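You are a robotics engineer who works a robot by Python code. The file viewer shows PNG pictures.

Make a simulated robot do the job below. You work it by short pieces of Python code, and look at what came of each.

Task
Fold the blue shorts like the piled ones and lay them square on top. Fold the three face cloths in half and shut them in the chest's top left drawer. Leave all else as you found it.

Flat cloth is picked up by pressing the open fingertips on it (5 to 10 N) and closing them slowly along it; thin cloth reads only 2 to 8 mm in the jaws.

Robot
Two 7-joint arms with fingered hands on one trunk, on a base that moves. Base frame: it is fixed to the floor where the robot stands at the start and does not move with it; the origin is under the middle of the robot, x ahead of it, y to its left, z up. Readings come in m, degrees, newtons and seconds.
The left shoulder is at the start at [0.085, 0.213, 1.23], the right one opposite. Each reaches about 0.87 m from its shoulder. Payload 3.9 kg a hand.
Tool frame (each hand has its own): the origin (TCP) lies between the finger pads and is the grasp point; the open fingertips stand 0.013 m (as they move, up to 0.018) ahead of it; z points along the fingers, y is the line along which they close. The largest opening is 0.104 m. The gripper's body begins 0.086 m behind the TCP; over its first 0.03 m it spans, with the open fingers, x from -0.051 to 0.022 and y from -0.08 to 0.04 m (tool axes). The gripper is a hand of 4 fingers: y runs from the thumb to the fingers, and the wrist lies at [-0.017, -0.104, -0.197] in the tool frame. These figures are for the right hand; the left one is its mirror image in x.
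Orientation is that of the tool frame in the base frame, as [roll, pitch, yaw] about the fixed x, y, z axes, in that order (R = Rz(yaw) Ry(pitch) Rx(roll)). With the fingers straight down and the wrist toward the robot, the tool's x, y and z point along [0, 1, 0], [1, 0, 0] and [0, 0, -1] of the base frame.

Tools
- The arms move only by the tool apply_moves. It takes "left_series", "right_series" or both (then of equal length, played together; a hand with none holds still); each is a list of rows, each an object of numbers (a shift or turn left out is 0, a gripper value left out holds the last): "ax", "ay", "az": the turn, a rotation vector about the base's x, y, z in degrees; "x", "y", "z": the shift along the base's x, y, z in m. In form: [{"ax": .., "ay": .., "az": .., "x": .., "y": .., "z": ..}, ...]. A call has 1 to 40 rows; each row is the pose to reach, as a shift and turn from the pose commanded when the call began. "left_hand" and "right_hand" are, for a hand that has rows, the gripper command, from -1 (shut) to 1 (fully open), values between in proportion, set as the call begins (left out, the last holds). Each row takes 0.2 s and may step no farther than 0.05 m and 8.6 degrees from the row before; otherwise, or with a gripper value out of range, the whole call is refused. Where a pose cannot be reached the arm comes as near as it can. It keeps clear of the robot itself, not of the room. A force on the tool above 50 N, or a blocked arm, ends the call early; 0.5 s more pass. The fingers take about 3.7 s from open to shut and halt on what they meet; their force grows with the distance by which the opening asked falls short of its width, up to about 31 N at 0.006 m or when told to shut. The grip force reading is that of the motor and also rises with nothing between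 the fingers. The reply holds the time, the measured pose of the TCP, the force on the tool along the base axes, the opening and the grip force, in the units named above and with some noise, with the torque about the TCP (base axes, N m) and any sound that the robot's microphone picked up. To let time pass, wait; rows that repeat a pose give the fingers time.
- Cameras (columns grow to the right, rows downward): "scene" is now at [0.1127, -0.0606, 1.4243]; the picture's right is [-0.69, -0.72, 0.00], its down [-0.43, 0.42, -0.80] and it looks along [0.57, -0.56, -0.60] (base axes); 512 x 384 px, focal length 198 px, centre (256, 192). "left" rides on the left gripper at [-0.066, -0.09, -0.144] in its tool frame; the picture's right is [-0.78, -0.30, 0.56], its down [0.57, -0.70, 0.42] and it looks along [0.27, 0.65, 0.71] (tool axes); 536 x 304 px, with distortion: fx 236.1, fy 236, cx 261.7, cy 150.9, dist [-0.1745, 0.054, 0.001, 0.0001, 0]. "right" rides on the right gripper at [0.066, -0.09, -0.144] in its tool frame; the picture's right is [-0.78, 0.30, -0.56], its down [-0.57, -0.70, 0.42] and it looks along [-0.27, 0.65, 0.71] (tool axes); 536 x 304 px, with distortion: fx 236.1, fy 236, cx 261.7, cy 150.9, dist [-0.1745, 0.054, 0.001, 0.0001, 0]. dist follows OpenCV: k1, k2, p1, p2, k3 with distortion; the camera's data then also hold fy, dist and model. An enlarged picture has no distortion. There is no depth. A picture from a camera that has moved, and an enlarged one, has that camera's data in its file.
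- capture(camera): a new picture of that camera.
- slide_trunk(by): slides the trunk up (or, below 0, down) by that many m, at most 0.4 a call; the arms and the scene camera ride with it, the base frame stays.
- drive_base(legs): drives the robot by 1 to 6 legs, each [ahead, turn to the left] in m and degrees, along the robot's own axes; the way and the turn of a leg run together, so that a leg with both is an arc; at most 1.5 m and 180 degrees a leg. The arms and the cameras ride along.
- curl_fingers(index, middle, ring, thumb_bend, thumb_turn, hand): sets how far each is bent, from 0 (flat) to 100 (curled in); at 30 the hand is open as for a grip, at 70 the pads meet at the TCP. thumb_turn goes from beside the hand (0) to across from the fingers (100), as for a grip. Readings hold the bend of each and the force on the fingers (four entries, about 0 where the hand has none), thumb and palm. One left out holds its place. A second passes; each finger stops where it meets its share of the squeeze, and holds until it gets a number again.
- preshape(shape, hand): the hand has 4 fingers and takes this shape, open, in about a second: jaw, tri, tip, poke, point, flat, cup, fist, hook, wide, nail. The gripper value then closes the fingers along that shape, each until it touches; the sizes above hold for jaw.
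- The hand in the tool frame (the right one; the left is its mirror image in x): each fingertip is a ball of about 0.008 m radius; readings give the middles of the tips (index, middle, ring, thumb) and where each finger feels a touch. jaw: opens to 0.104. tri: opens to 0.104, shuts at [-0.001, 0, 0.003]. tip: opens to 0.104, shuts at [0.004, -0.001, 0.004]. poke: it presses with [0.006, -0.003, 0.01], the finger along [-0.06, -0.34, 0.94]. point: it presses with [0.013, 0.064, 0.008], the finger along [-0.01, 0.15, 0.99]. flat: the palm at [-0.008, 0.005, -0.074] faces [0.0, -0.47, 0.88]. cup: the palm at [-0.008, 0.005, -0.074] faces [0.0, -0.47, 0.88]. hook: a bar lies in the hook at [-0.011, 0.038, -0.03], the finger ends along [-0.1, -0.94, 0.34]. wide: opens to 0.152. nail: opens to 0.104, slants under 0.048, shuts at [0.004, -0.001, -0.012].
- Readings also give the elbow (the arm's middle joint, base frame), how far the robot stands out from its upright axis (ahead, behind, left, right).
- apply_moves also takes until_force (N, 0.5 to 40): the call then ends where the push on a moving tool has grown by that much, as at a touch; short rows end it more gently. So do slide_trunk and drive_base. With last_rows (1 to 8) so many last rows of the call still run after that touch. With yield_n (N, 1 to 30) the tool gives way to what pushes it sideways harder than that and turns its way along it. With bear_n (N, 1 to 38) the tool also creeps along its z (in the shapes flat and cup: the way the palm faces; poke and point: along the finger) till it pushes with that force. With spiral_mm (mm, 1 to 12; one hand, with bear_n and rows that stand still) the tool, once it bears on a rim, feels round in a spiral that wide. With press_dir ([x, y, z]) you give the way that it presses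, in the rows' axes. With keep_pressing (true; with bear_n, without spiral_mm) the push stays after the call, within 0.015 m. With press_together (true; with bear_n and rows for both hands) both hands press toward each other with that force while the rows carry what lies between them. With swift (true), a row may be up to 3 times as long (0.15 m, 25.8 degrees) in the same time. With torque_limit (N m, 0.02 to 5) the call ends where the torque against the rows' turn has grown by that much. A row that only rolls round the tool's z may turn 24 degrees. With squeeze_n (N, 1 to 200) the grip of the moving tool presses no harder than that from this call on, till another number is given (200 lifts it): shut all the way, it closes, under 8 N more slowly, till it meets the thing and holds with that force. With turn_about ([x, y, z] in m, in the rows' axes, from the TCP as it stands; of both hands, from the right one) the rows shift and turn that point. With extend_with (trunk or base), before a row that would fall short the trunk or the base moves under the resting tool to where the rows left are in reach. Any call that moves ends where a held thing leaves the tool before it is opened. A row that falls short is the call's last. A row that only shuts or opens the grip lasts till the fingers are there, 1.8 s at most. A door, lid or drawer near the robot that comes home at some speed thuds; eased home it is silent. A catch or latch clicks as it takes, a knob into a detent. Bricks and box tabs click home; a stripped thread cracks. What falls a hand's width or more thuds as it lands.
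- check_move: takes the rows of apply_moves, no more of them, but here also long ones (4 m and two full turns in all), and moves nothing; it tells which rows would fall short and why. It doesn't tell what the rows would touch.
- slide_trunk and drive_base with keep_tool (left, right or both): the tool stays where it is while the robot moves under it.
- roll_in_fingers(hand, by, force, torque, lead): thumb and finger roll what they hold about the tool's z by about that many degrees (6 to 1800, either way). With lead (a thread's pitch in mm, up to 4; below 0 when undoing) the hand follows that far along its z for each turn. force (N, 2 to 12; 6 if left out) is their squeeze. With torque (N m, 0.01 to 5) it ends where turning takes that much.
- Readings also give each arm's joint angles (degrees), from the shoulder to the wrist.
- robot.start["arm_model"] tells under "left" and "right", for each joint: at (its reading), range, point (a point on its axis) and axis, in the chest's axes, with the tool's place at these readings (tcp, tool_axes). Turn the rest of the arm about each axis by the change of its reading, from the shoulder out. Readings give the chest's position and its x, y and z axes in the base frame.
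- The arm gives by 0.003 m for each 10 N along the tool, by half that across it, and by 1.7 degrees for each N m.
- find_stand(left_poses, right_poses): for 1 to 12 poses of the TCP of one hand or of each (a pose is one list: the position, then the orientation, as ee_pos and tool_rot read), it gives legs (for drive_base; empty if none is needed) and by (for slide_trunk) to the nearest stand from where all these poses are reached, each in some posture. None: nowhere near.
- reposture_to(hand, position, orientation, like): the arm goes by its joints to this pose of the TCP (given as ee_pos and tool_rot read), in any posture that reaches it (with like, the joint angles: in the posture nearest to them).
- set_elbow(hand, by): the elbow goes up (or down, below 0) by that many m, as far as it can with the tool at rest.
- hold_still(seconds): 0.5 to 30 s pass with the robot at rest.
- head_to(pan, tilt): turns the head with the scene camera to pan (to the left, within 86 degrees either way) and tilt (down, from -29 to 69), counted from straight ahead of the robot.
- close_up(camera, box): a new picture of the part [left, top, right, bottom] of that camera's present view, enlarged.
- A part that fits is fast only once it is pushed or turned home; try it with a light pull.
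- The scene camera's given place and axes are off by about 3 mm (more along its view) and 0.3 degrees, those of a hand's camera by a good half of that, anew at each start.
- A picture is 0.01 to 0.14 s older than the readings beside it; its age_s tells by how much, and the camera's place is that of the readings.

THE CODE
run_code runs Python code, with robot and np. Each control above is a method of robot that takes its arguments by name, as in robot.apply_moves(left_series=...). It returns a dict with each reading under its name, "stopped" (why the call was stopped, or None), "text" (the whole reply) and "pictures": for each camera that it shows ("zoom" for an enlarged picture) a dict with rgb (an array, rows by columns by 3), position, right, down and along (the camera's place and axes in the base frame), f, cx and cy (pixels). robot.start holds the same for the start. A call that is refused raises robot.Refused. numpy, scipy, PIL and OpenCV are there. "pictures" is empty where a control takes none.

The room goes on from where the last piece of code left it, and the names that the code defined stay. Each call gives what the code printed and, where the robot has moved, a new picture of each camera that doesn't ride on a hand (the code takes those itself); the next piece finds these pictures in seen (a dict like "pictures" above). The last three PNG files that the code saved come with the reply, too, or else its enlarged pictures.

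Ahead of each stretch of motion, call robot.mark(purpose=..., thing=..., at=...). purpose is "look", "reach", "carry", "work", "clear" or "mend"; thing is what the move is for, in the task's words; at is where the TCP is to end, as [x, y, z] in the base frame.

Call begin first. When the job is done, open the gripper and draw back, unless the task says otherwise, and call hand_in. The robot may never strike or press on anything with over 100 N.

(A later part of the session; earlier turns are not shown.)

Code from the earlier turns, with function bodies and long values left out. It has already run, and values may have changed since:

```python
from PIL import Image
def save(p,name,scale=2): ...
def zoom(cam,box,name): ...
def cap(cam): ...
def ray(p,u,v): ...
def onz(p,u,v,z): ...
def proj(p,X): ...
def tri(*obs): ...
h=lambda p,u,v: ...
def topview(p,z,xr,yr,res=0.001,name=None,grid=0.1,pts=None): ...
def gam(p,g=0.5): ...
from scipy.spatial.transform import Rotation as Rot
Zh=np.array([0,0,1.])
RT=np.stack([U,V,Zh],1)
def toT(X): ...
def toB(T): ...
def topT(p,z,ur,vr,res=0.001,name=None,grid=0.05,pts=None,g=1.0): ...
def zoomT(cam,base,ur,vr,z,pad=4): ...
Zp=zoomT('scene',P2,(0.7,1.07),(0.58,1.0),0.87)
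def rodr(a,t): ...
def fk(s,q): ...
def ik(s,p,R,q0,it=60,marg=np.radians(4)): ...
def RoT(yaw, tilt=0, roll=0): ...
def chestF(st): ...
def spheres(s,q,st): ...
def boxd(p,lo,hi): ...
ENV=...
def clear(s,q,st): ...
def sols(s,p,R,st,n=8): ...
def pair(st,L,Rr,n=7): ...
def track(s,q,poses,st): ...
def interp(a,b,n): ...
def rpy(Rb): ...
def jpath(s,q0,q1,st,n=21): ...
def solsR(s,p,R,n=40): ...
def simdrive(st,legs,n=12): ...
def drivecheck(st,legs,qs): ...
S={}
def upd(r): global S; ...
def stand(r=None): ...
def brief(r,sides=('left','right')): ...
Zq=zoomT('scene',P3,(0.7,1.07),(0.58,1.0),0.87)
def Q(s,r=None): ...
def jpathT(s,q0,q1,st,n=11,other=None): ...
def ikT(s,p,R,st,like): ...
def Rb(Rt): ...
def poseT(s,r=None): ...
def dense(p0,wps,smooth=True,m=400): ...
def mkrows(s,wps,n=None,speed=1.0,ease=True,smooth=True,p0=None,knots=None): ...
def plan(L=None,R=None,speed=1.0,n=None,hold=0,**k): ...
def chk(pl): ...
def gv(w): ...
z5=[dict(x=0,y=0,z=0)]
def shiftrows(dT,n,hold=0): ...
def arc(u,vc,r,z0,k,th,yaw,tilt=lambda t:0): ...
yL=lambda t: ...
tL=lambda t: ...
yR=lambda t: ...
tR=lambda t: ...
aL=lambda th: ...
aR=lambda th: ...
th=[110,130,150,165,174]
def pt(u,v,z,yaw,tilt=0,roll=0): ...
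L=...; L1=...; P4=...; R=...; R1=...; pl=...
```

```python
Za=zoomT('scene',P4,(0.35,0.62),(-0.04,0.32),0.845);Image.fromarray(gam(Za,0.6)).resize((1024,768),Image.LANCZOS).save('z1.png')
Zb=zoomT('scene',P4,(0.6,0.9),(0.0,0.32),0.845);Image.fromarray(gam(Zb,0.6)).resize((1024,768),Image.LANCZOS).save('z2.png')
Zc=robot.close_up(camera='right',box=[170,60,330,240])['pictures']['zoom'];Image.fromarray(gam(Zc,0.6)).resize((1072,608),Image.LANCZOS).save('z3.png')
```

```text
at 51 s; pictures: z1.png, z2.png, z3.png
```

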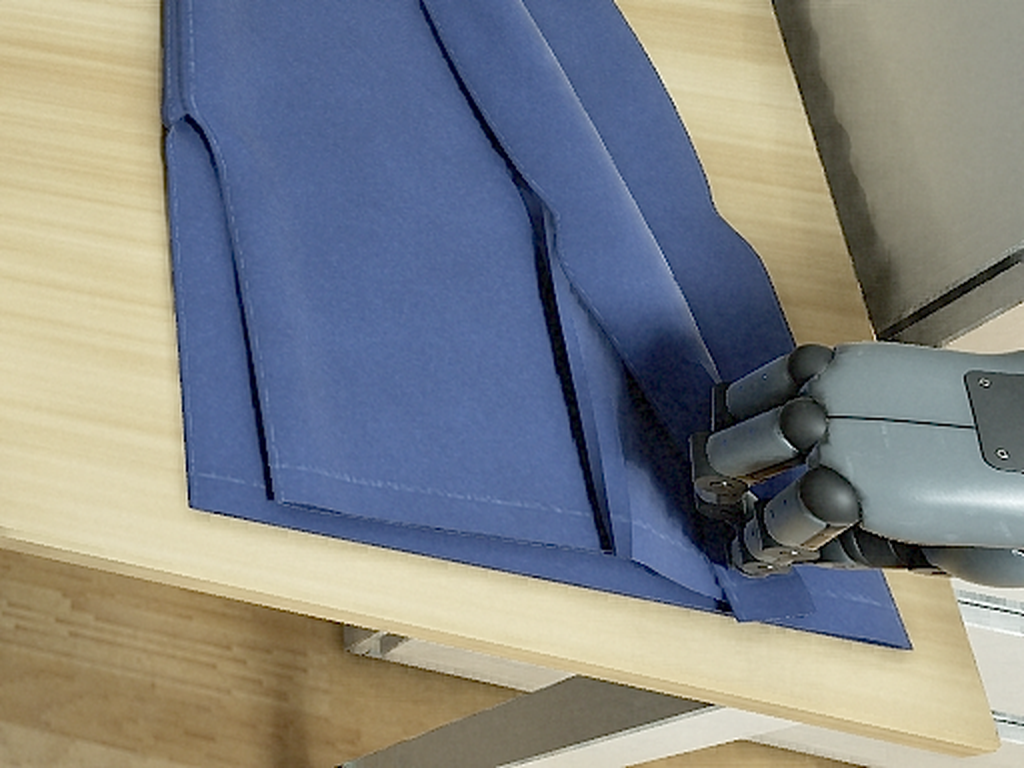

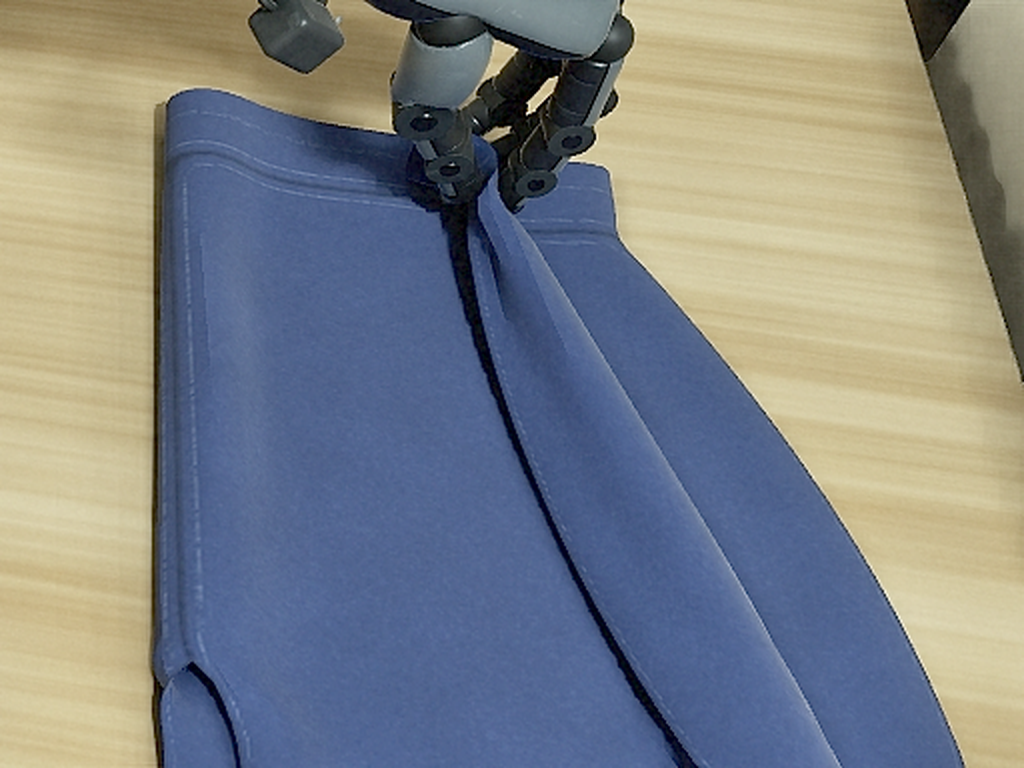

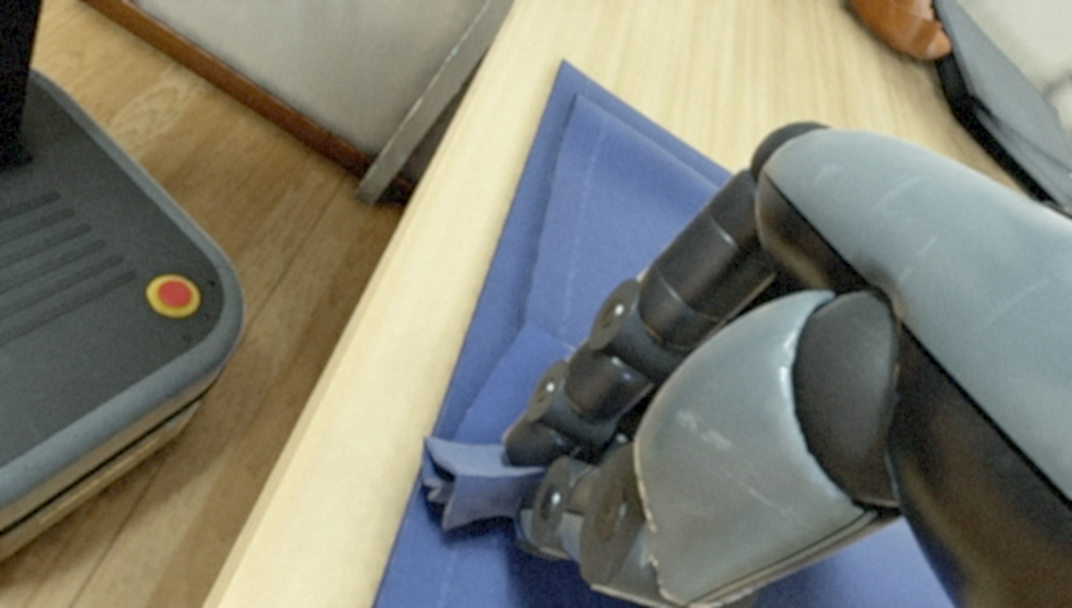

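```python
pl=plan(L=[pt(.806,.162,.868,-78,10)],R=[pt(.394,.036,.868,85,6)],n=3)
upd(robot.apply_moves(**pl))
robot.mark(purpose="work",thing="the blue shorts: let go and roll the side seam out flat",at=toB([0.394,-0.03,0.868]).tolist())
pl=plan(L=[pt(.806,.146,.868,-78,10)],R=[pt(.394,.018,.868,85,6)],n=7,ease=False)
upd(robot.apply_moves(**pl,left_hand=gv(0.036),right_hand=gv(0.036)));brief(S)
def views(ur=(0.3,1.0),vr=(-0.1,0.5),res=0.0008,z=0.845,hands=('left','right'),g=0.7):
    global L1,R1,P4
    if 'left' in hands:L1=cap('left');Image.fromarray(gam(L1,0.7)).resize((1072,608),Image.LANCZOS).save('l.png')
    if 'right' in hands:R1=cap('right');Image.fromarray(gam(R1,0.7)).resize((1072,608),Image.LANCZOS).save('r.png')
    P4=cap('scene');Z=zoomT('scene',P4,ur,vr,z);topT(Z,z,ur,vr,res,'t.png',g=g);return Z
Z=views()
```

```text
t 54.3 stopped None stand [  0.078   0.385 -21.458   0.01 ]
left T [0.8062 0.1469 0.8675] rot [170.1, 0.1, -2.5] F [-0.1, -0.2, 0.2] open 0.0371 grip 0.1 q [71.9, 18.2, -59.8, 29.2, 106.9, -45.3, -51.6] elb [0.5  0.46 1.14]
right T [0.3927 0.0179 0.8676] rot [173.7, -0.2, 160.6] F [0.0, -0.2, 0.1] open 0.0368 grip 0.1 q [25.1, 74.9, -37.2, 112.5, 116.4, -70.4, -78.4] elb [ 0.06 -0.13  1.14]
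["left joints allow a turn about the tool's z of: [0.0, 0.0]", "right joints allow a turn about the tool's z of: [50.0, -130.0]"]
at 54 s; pictures: scene, l.png, r.png, t.png
```

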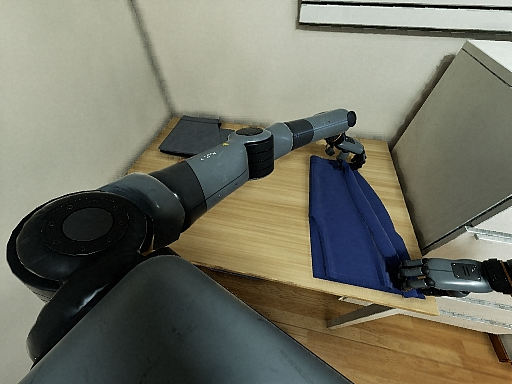

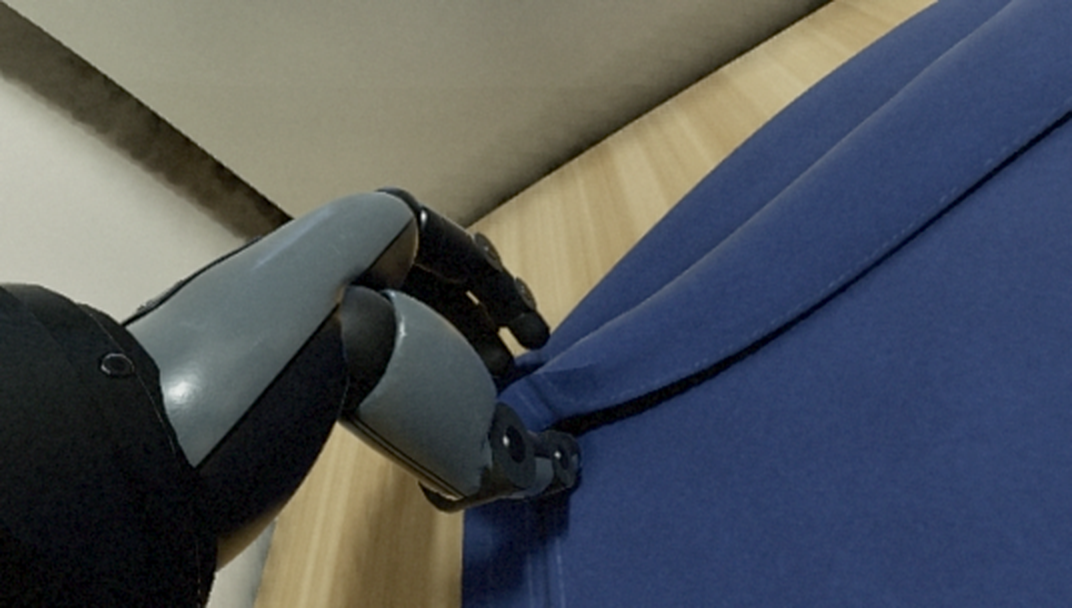

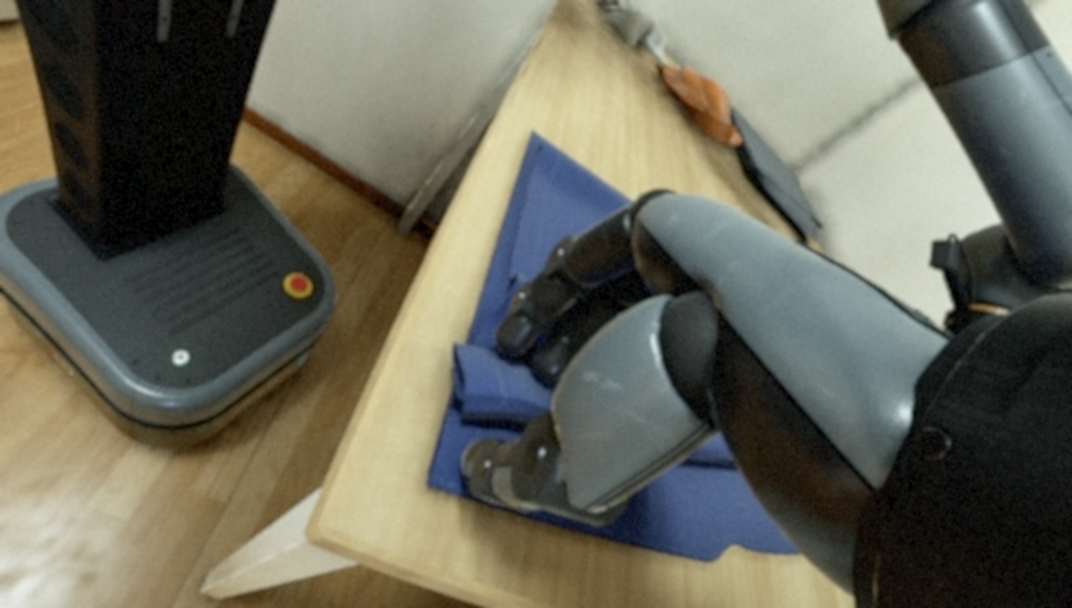

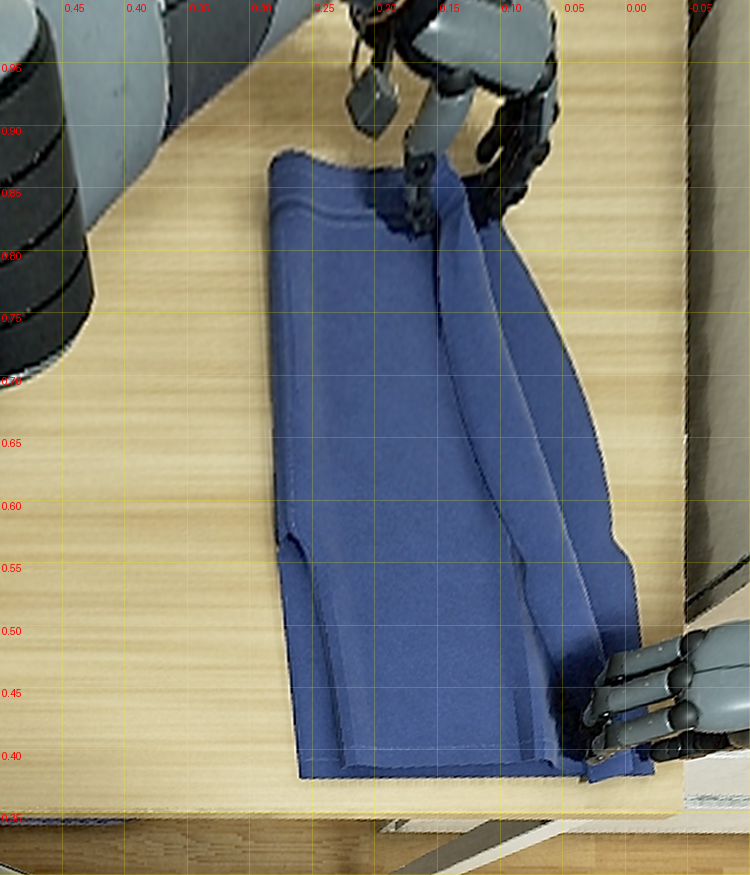

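```python
pl=plan(L=[pt(.806,.115,.871,-74,19),pt(.806,.072,.876,-70,27)],R=[pt(.396,-.008,.862,87,4),pt(.398,-.052,.862,88,2)],n=9)
if chk(pl):
    upd(robot.apply_moves(**pl));brief(S)
    Z=views()
```

```text
9 rows: every row is in reach
t 56.6 stopped None stand [  0.078   0.385 -21.458   0.009]
left T [0.806  0.0715 0.8764] rot [152.9, 0.2, 5.4] F [0.4, -0.1, -0.2] open 0.0371 grip 0.1 q [68.1, 13.6, -53.2, 30.4, 112.2, -27.3, -56.9] elb [0.49 0.44 1.12]
right T [ 0.3985 -0.0519  0.8626] rot [178.0, -0.4, 163.9] F [-0.2, -0.2, -0.1] open 0.0368 grip 0.1 q [28.7, 73.6, -37.7, 101.7, 114.9, -79.0, -86.5] elb [ 0.07 -0.13  1.14]
["left joints allow a turn about the tool's z of: [0.0, 0.0]", "right joints allow a turn about the tool's z of: [60.0, -120.0]"]
at 57 s; pictures: scene, l.png, r.png, t.png
```

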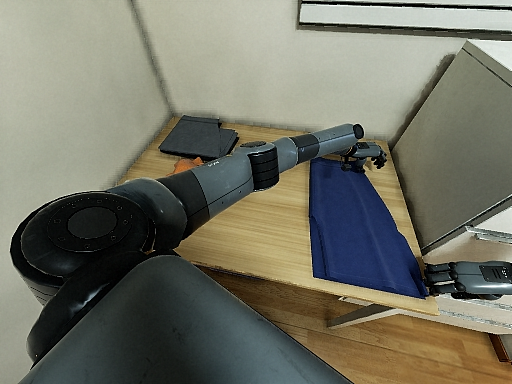

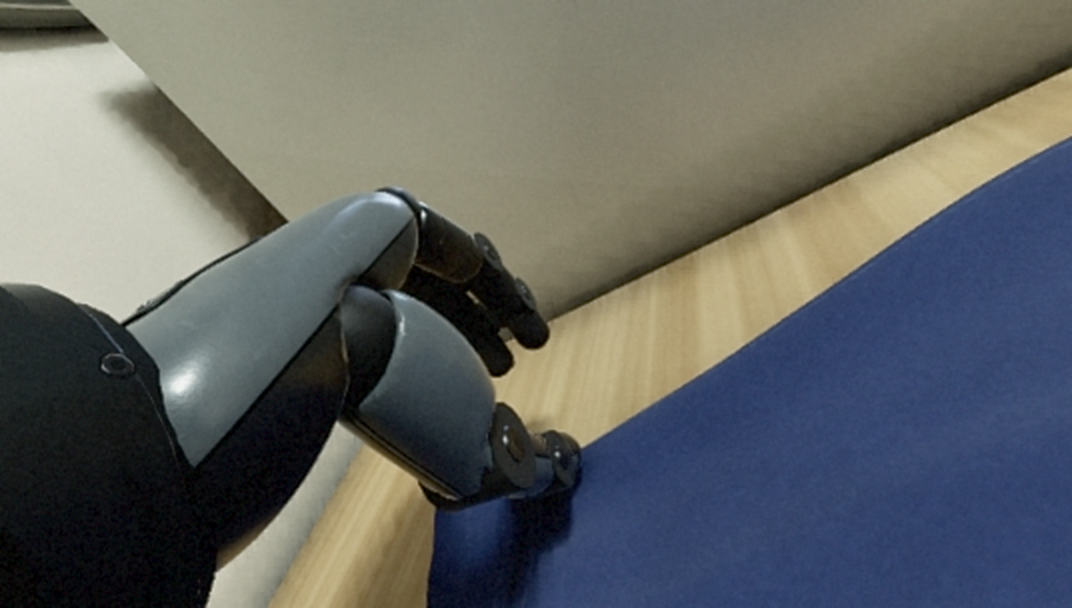

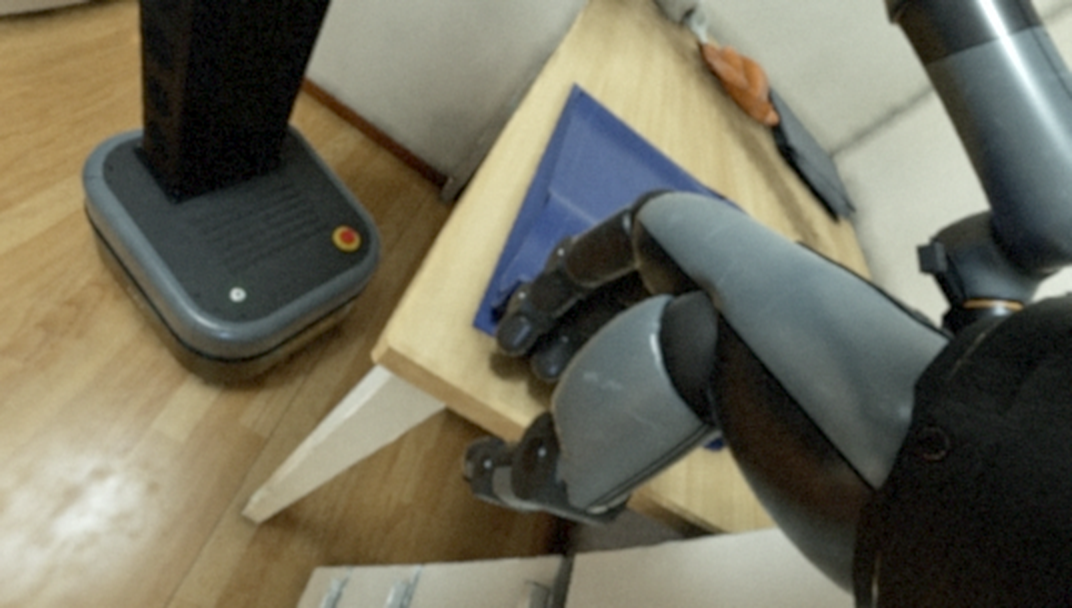

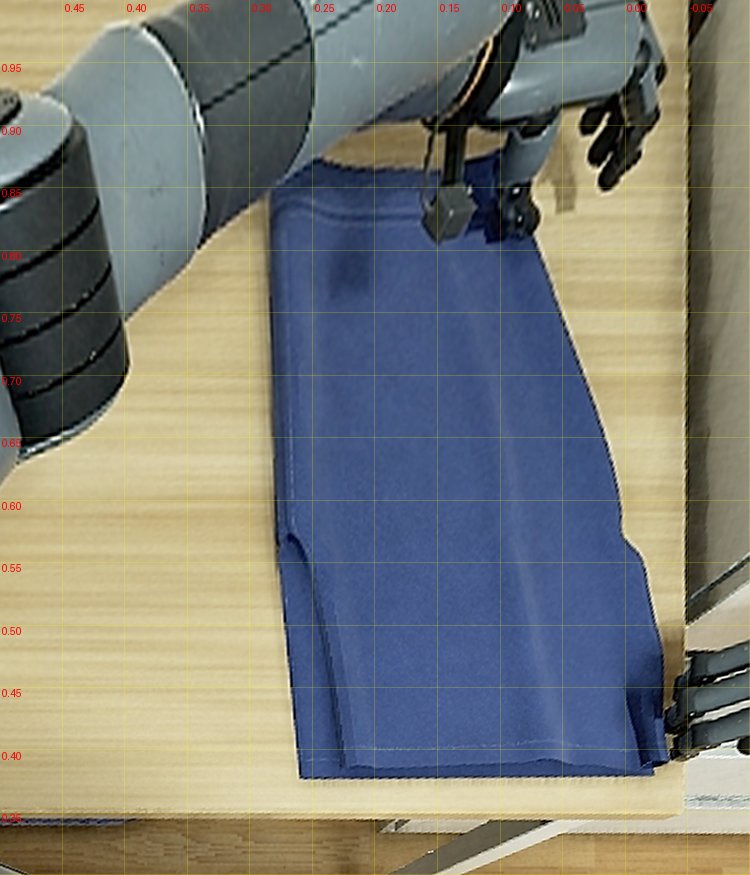

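```python
Za=zoomT('scene',P4,(0.35,0.5),(-0.08,0.08),0.845);Image.fromarray(gam(Za,0.6)).resize((1024,768),Image.LANCZOS).save('z1.png')
Zc=robot.close_up(camera='right',box=[215,115,315,195])['pictures']['zoom'];Image.fromarray(gam(Zc,0.6)).resize((1072,608),Image.LANCZOS).save('z3.png')
```

```text
at 57 s; pictures: z1.png, z3.png
```

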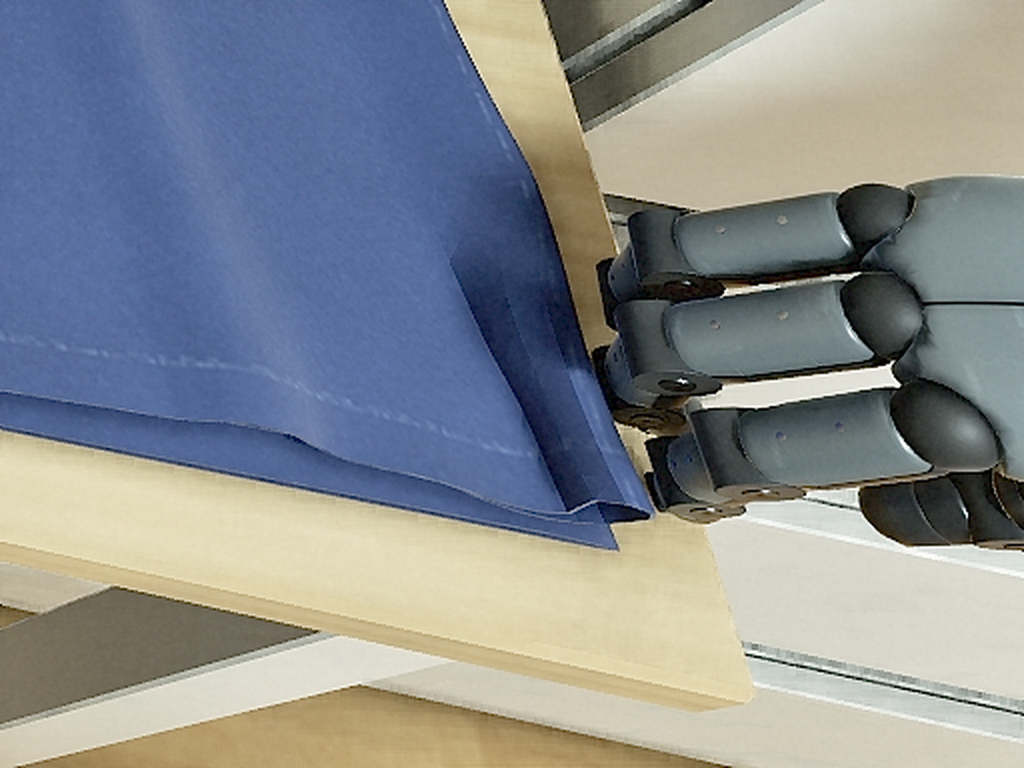

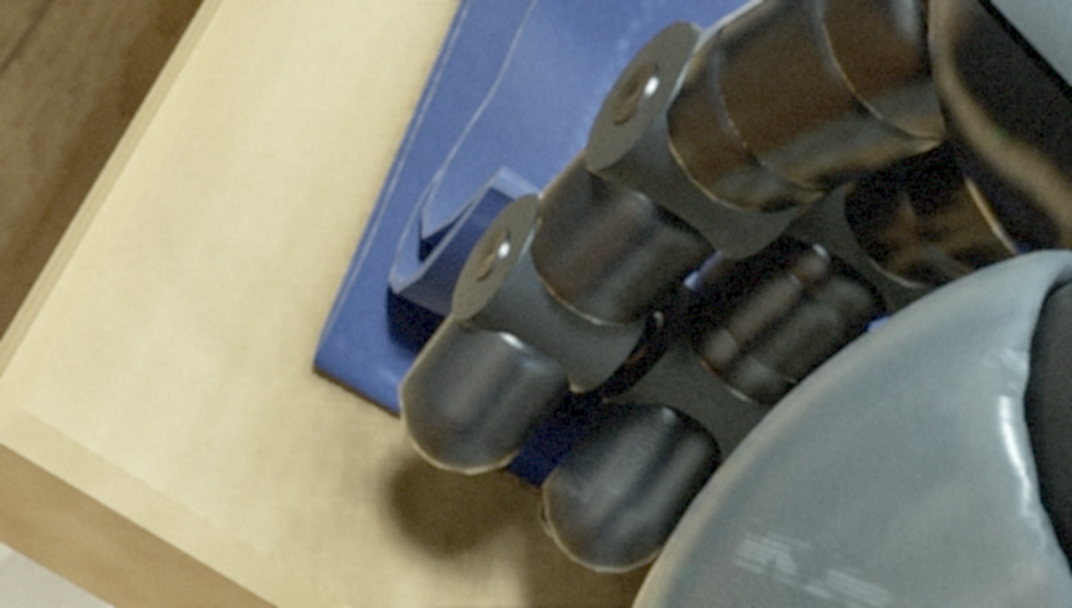

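```python
pp=dict(waistL=((527,197),(435,174)),waistR=((727,346),(729,211)),nearL=((184,272),(243,463)),nearR=((451,520),(736,543)),hem1=((753,461),(858,306)),hem2=((757,490),(884,327)),blackhem=((733,529),(894,365)),blackwaist=((718,383),(748,243)),tablecorner=((465,184),(353,181)),blacknearL=((179,300),(256,484)))
for n,(a,b) in pp.items():
    X,e=tri(h(Zp,*a),h(Zq,*b));print(n,toT(X),e)
Zr=zoomT('scene',P4,(0.7,1.07),(0.58,1.0),0.87);save(Zr,'z1.png')
```

```text
waistL [1.0144 0.9147 0.8775] [0.0016, 0.0016]
waistR [1.0164 0.7298 0.8746] [0.0001, 0.0001]
nearL [0.7566 0.9104 0.8782] [0.0001, 0.0001]
nearR [0.7556 0.6434 0.8759] [0.0001, 0.0001]
hem1 [0.947  0.6315 0.8744] [0.0002, 0.0002]
hem2 [0.938  0.6144 0.8693] [0.0003, 0.0003]
blackhem [0.9257 0.6065 0.8531] [0.0004, 0.0004]
blackwaist [1.0073 0.7168 0.8604] [0.0003, 0.0003]
tablecorner [1.0276 0.9817 0.8543] [0.0022, 0.0022]
blacknearL [0.7599 0.9117 0.8596] [0.0001, 0.0001]
at 57 s; pictures: z1.png
```

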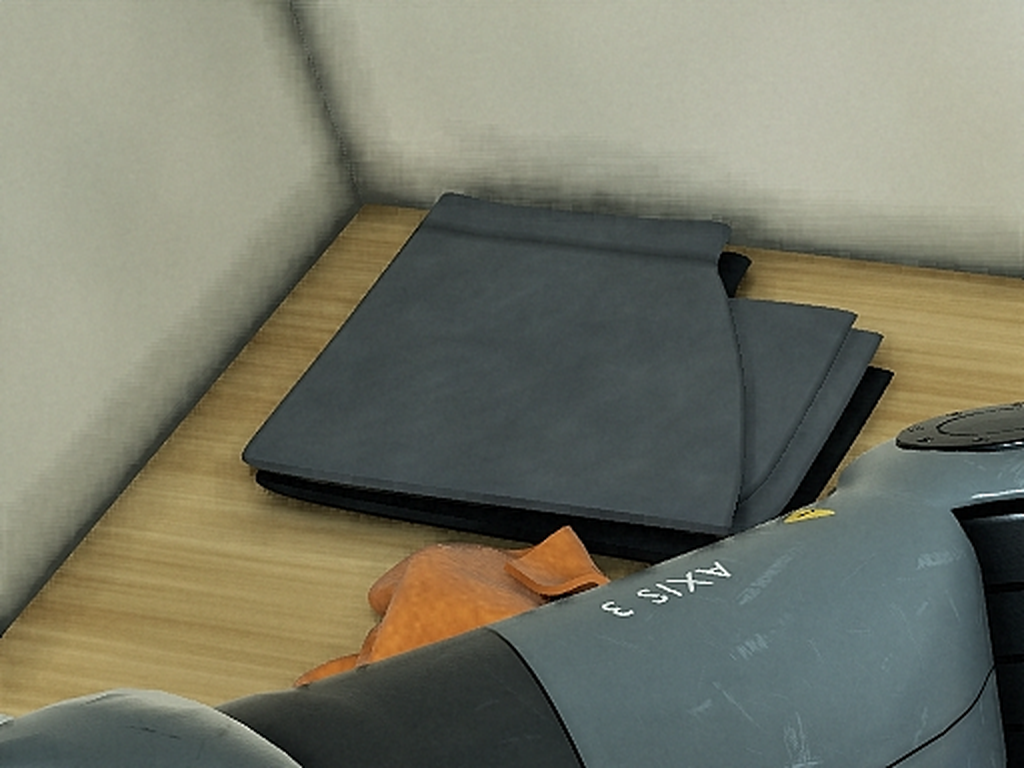

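```python
def predict(pl,verbose=True,st=None):
    st=st or stand();res={}
    for s in ('left','right'):
        if s+'_series' not in pl:continue
        p0,R0_=poseT(s);ps=[]
        for r in pl[s+'_series']:
            dp=RT.T@np.array([r.get(k,0) for k in 'xyz']);rv=RT.T@np.radians([r.get(k,0) for k in ('ax','ay','az')])
            ps.append((p0+dp,Rot.from_rotvec(rv).as_matrix()@R0_))
        tr=track(s,Q(s),ps,st);res[s]=tr
        if verbose:
            print(s,'end q',np.degrees(tr[-1][0]).round(),'elb',tr[-1][3][4].round(2),'err',round(max(t[1] for t in tr),3),{k:round(float(min(t[2][k] for t in tr)),3) for k in tr[0][2]})
    return res
ENV['table']=([0.347,-0.05,0.8],[1.04,0.98,0.84])
ENV['chest']=([0.505,-0.95,0],[1.05,-0.065,1.235])
pl=plan(L=[pt(.79,.085,.92,-62,20),pt(.70,.20,.94,-30,8),pt(.595,.238,.90,0)],R=[pt(.40,-.055,.90,80),pt(.43,.01,.935,50),pt(.52,.05,.93,15),pt(.595,.046,.90,0)])
chk(pl);predict(pl);
```

```text
13 rows: every row is in reach
left end q [ 129.   18. -142.   93.  160.  -30.   56.] elb [0.43 0.41 1.39] err 0.131 {'chest': 0.11, 'back': 0.19, 'left': 0.374, 'table': 0.113, 'body': 0.118}
right end q [ 41.  54. -53. 110.  41. -60.  42.] elb [ 0.16 -0.1   1.09] err 0.0 {'chest': 0.045, 'back': 0.39, 'left': 0.781, 'table': 0.151, 'body': 0.226}
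at 57 s; pictures: scene
```

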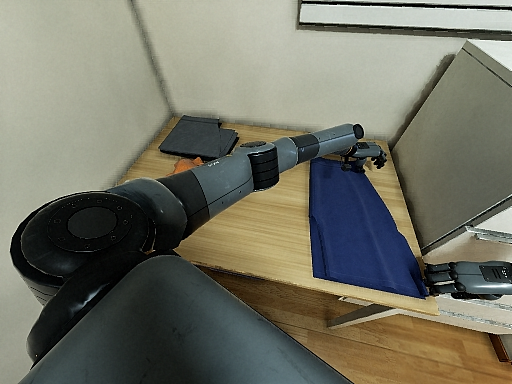

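```python
robot.mark(purpose="reach",thing="the blue shorts at the cross fold line",at=toB([0.595,0.046,0.853]).tolist())
pl=plan(L=[pt(.79,.085,.92,-62,20),pt(.70,.20,.94,-30,8),pt(.595,.238,.90,0)],R=[pt(.40,-.06,.90,80),pt(.43,.01,.935,50),pt(.52,.05,.93,15),pt(.595,.046,.90,0)],n=16)
upd(robot.apply_moves(**pl,left_hand=gv(0.066),right_hand=gv(0.066)));brief(S)
Z=views()
```

```text
t 60.5 stopped None stand [  0.079   0.385 -21.453   0.009]
left T [0.5952 0.239  0.8996] rot [179.9, -0.2, 76.0] F [-0.1, -0.1, 0.3] open 0.0656 grip 0.0 q [58.6, 44.4, -77.6, 117.0, 30.1, -93.8, 107.6] elb [0.51 0.6  1.12]
right T [0.5951 0.0462 0.8998] rot [179.9, 0.3, 75.4] F [-0.4, 0.0, 0.0] open 0.0656 grip 0.0 q [40.1, 53.3, -52.3, 109.7, 39.7, -60.5, 41.9] elb [ 0.16 -0.1   1.09]
["left joints allow a turn about the tool's z of: [260.0, -70.0]", "right joints allow a turn about the tool's z of: [30.0, -190.0]"]
at 60 s; pictures: scene, l.png, r.png, t.png
```

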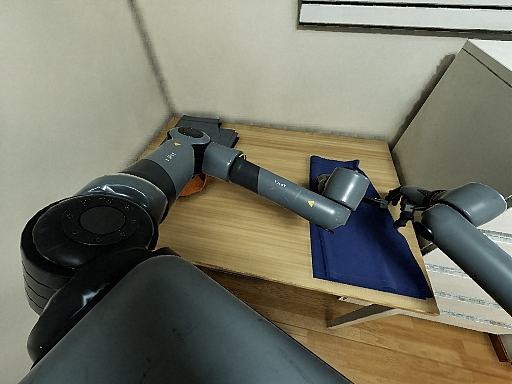

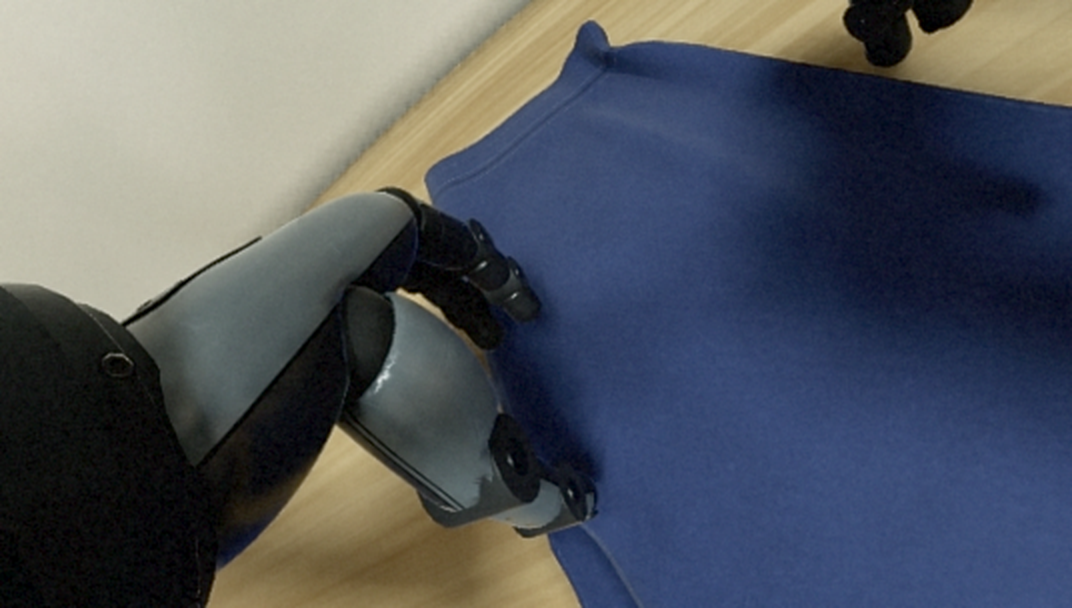

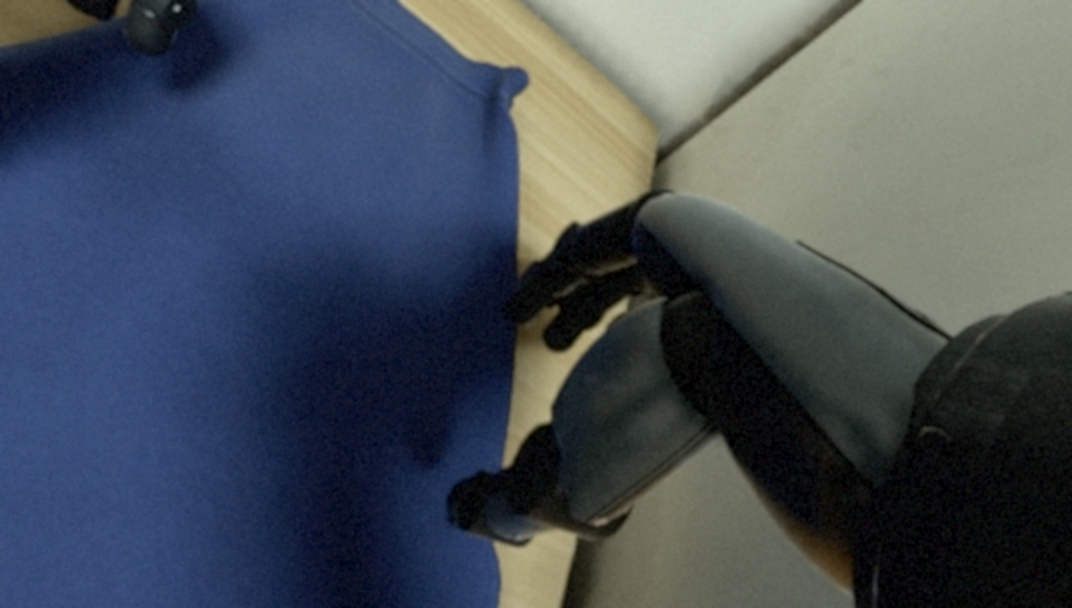

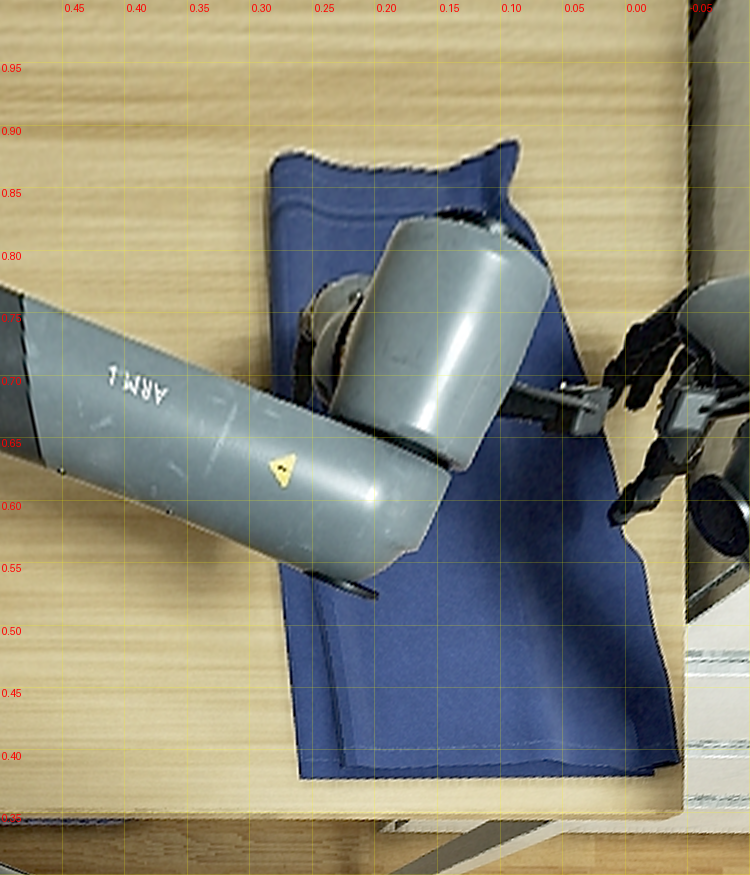

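```python
pl=plan(L=[pt(.596,.238,.866,0)],R=[pt(.596,.052,.866,0)],n=3)
if chk(pl):
    upd(robot.apply_moves(**pl))
    upd(robot.apply_moves(left_series=z5*6,right_series=z5*6,bear_n=8));brief(S)
    robot.mark(purpose="work",thing="the blue shorts: pinch the cross fold",at=toB([0.596,0.052,0.853]).tolist())
    upd(robot.apply_moves(left_series=z5*14,right_series=z5*14,bear_n=8,left_hand=-1,right_hand=-1));brief(S)
    Z=views()
```

```text
3 rows: every row is in reach
t 63.2 stopped None stand [  0.077   0.385 -21.466   0.009]
left T [0.5957 0.2373 0.8544] rot [179.8, 0.0, 75.4] F [1.0, -0.2, 7.3] open 0.0672 grip 0.0 q [55.4, 42.0, -81.0, 111.9, 24.9, -89.1, 108.2] elb [0.5 0.6 1.1]
right T [0.5959 0.052  0.8557] rot [179.9, 0.0, 75.8] F [-0.7, -0.7, 7.6] open 0.0656 grip 0.0 q [37.5, 49.8, -54.9, 105.0, 35.2, -56.1, 41.8] elb [ 0.16 -0.09  1.07]
["left joints allow a turn about the tool's z of: [80.0, -60.0]", "right joints allow a turn about the tool's z of: [30.0, -130.0]"]
t 69.5 stopped None stand [  0.077   0.386 -21.461   0.009]
left T [0.5959 0.2367 0.8567] rot [179.8, 0.2, 75.4] F [-0.5, -2.3, 8.9] open 0.0 grip 30.8 q [55.4, 42.0, -80.5, 112.0, 25.1, -89.2, 108.1] elb [0.5 0.6 1.1]
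right T [0.5956 0.0529 0.8575] rot [179.9, -0.1, 75.9] F [1.4, 1.2, 7.1] open 0.0 grip 30.9 q [37.6, 49.9, -54.7, 105.2, 35.5, -56.4, 41.6] elb [ 0.16 -0.09  1.07]
["left joints allow a turn about the tool's z of: [80.0, -60.0]", "right joints allow a turn about the tool's z of: [30.0, -130.0]"]
at 70 s; pictures: scene, l.png, r.png, t.png
```

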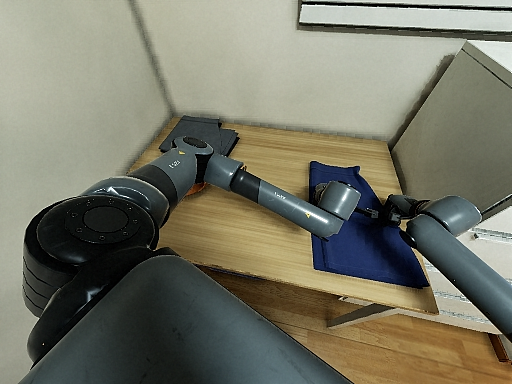

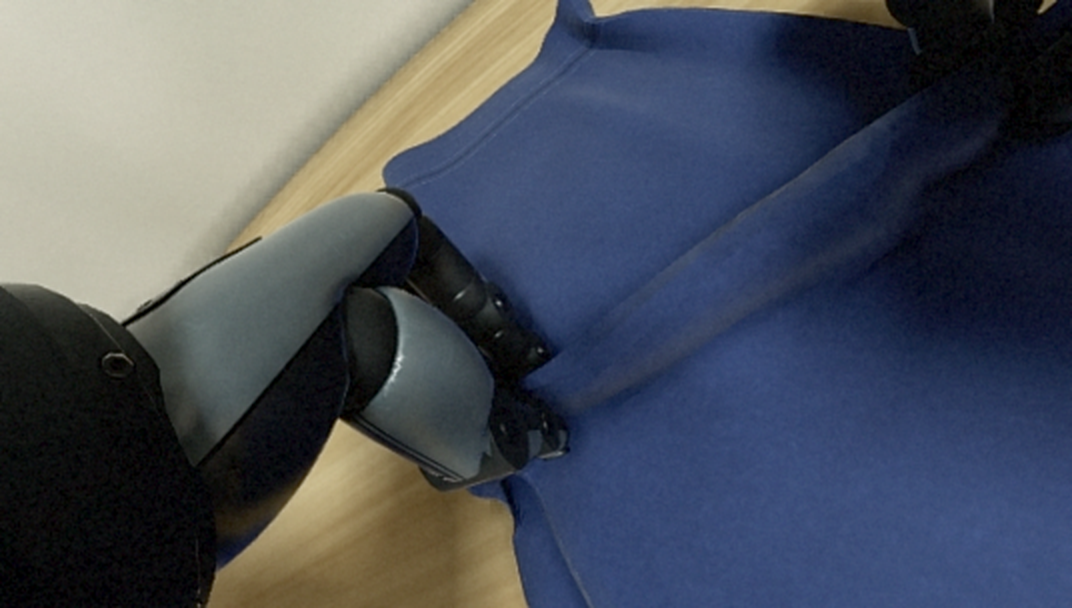

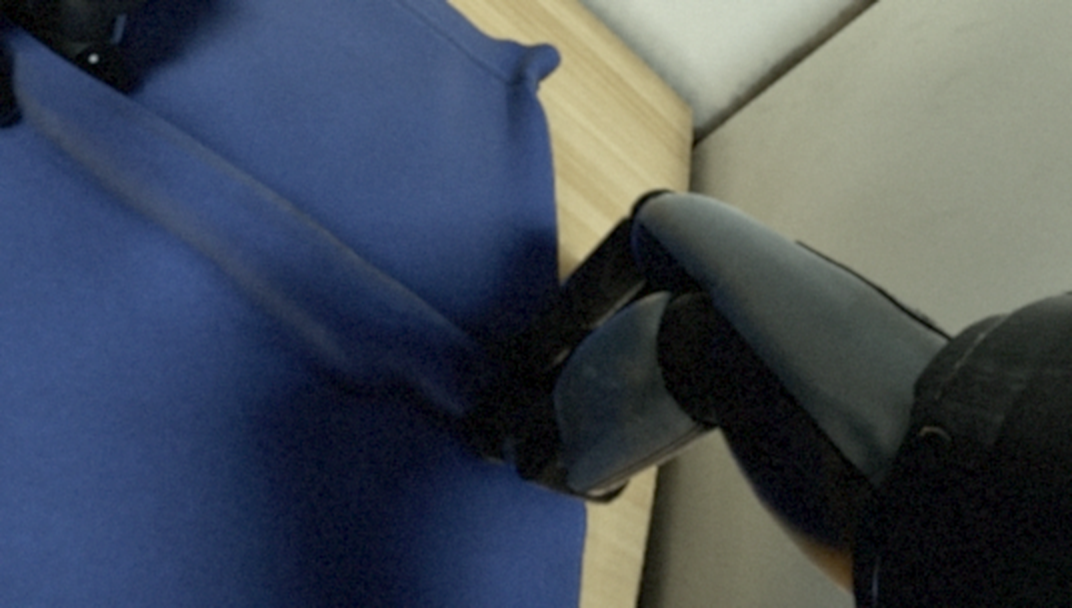

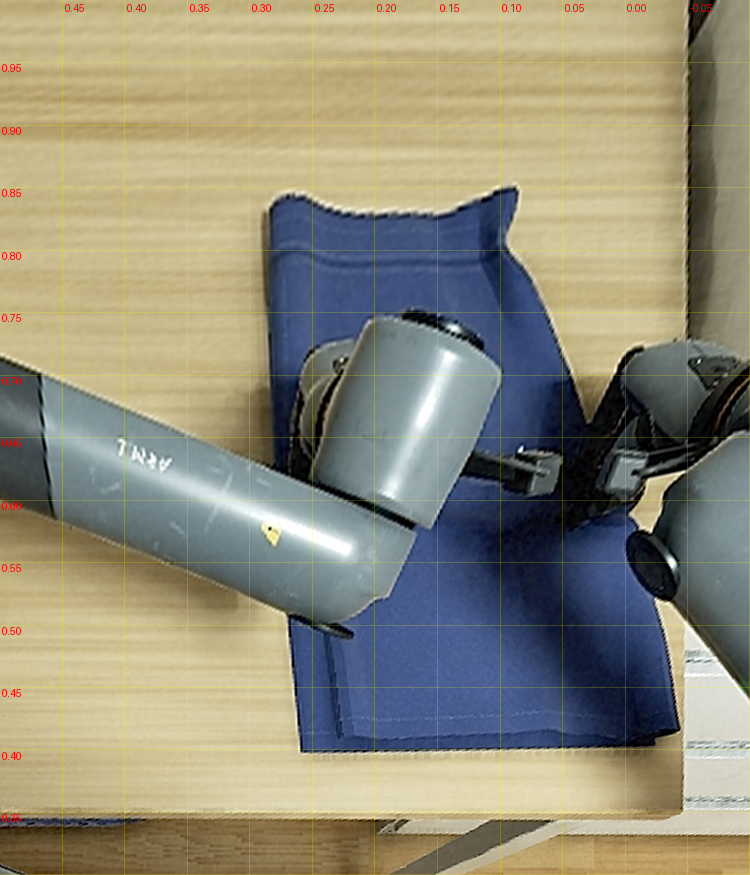

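```python
def duo(c,yaw,tilt,w=0.185):
    d=rodr(Zh,np.radians(yaw))@np.array([0,w/2,0]);c=np.array(c,float)
    return (c+d,RoT(yaw,tilt)),(c-d,RoT(yaw,tilt))
def planduo(wps,w=0.185,**k):
    ps=[duo(*x,w=w) for x in wps];return plan(L=[p[0] for p in ps],R=[p[1] for p in ps],**k)
pl=planduo([([0.598,0.147,0.93],0,3),([0.61,0.165,1.04],0,15),([0.64,0.195,1.12],-4,28),([0.68,0.20,1.17],-12,35)],n=18)
predict(pl)
if chk(pl):
    robot.mark(purpose="carry",thing="the blue shorts to the pile",at=toB([0.775,0.69,0.89]).tolist())
    upd(robot.apply_moves(**pl));brief(S)
    L1=cap('left');R1=cap('right');P4=cap('scene')
    for p,n in ((L1,'l.png'),(R1,'r.png'),(P4,'a.png')):Image.fromarray(gam(p,0.7)).resize((p['rgb'].shape[1]*2,p['rgb'].shape[0]*2),Image.LANCZOS).save(n)
```

```text
left end q [ 70.  70. -66. 130.  18. -83.  91.] elb [0.5  0.69 1.23] err 0.0 {'chest': 0.212, 'back': 0.312, 'left': 0.235, 'table': 0.123, 'body': 0.175}
right end q [ 54.  45. -45. 119.  12. -73.  63.] elb [ 0.23 -0.08  1.12] err 0.0 {'chest': 0.054, 'back': 0.355, 'left': 0.758, 'table': 0.123, 'body': 0.205}
18 rows: every row is in reach
t 73.5 stopped None stand [  0.079   0.385 -21.453   0.009]
left T [0.7    0.2912 1.1642] rot [145.5, 0.0, 63.8] F [-0.2, -2.0, -1.2] open 0.0 grip 30.9 q [68.6, 70.0, -65.1, 130.4, 17.9, -83.8, 90.7] elb [0.5  0.69 1.23]
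right T [0.6613 0.1101 1.164 ] rot [145.3, -0.2, 63.5] F [0.8, 1.6, -0.8] open 0.0 grip 31.6 q [53.3, 45.0, -45.5, 118.8, 11.4, -73.5, 63.7] elb [ 0.23 -0.08  1.11]
["left joints allow a turn about the tool's z of: [260.0, -60.0]", "right joints allow a turn about the tool's z of: [30.0, -240.0]"]
at 74 s; pictures: scene, l.png, r.png, a.png
```

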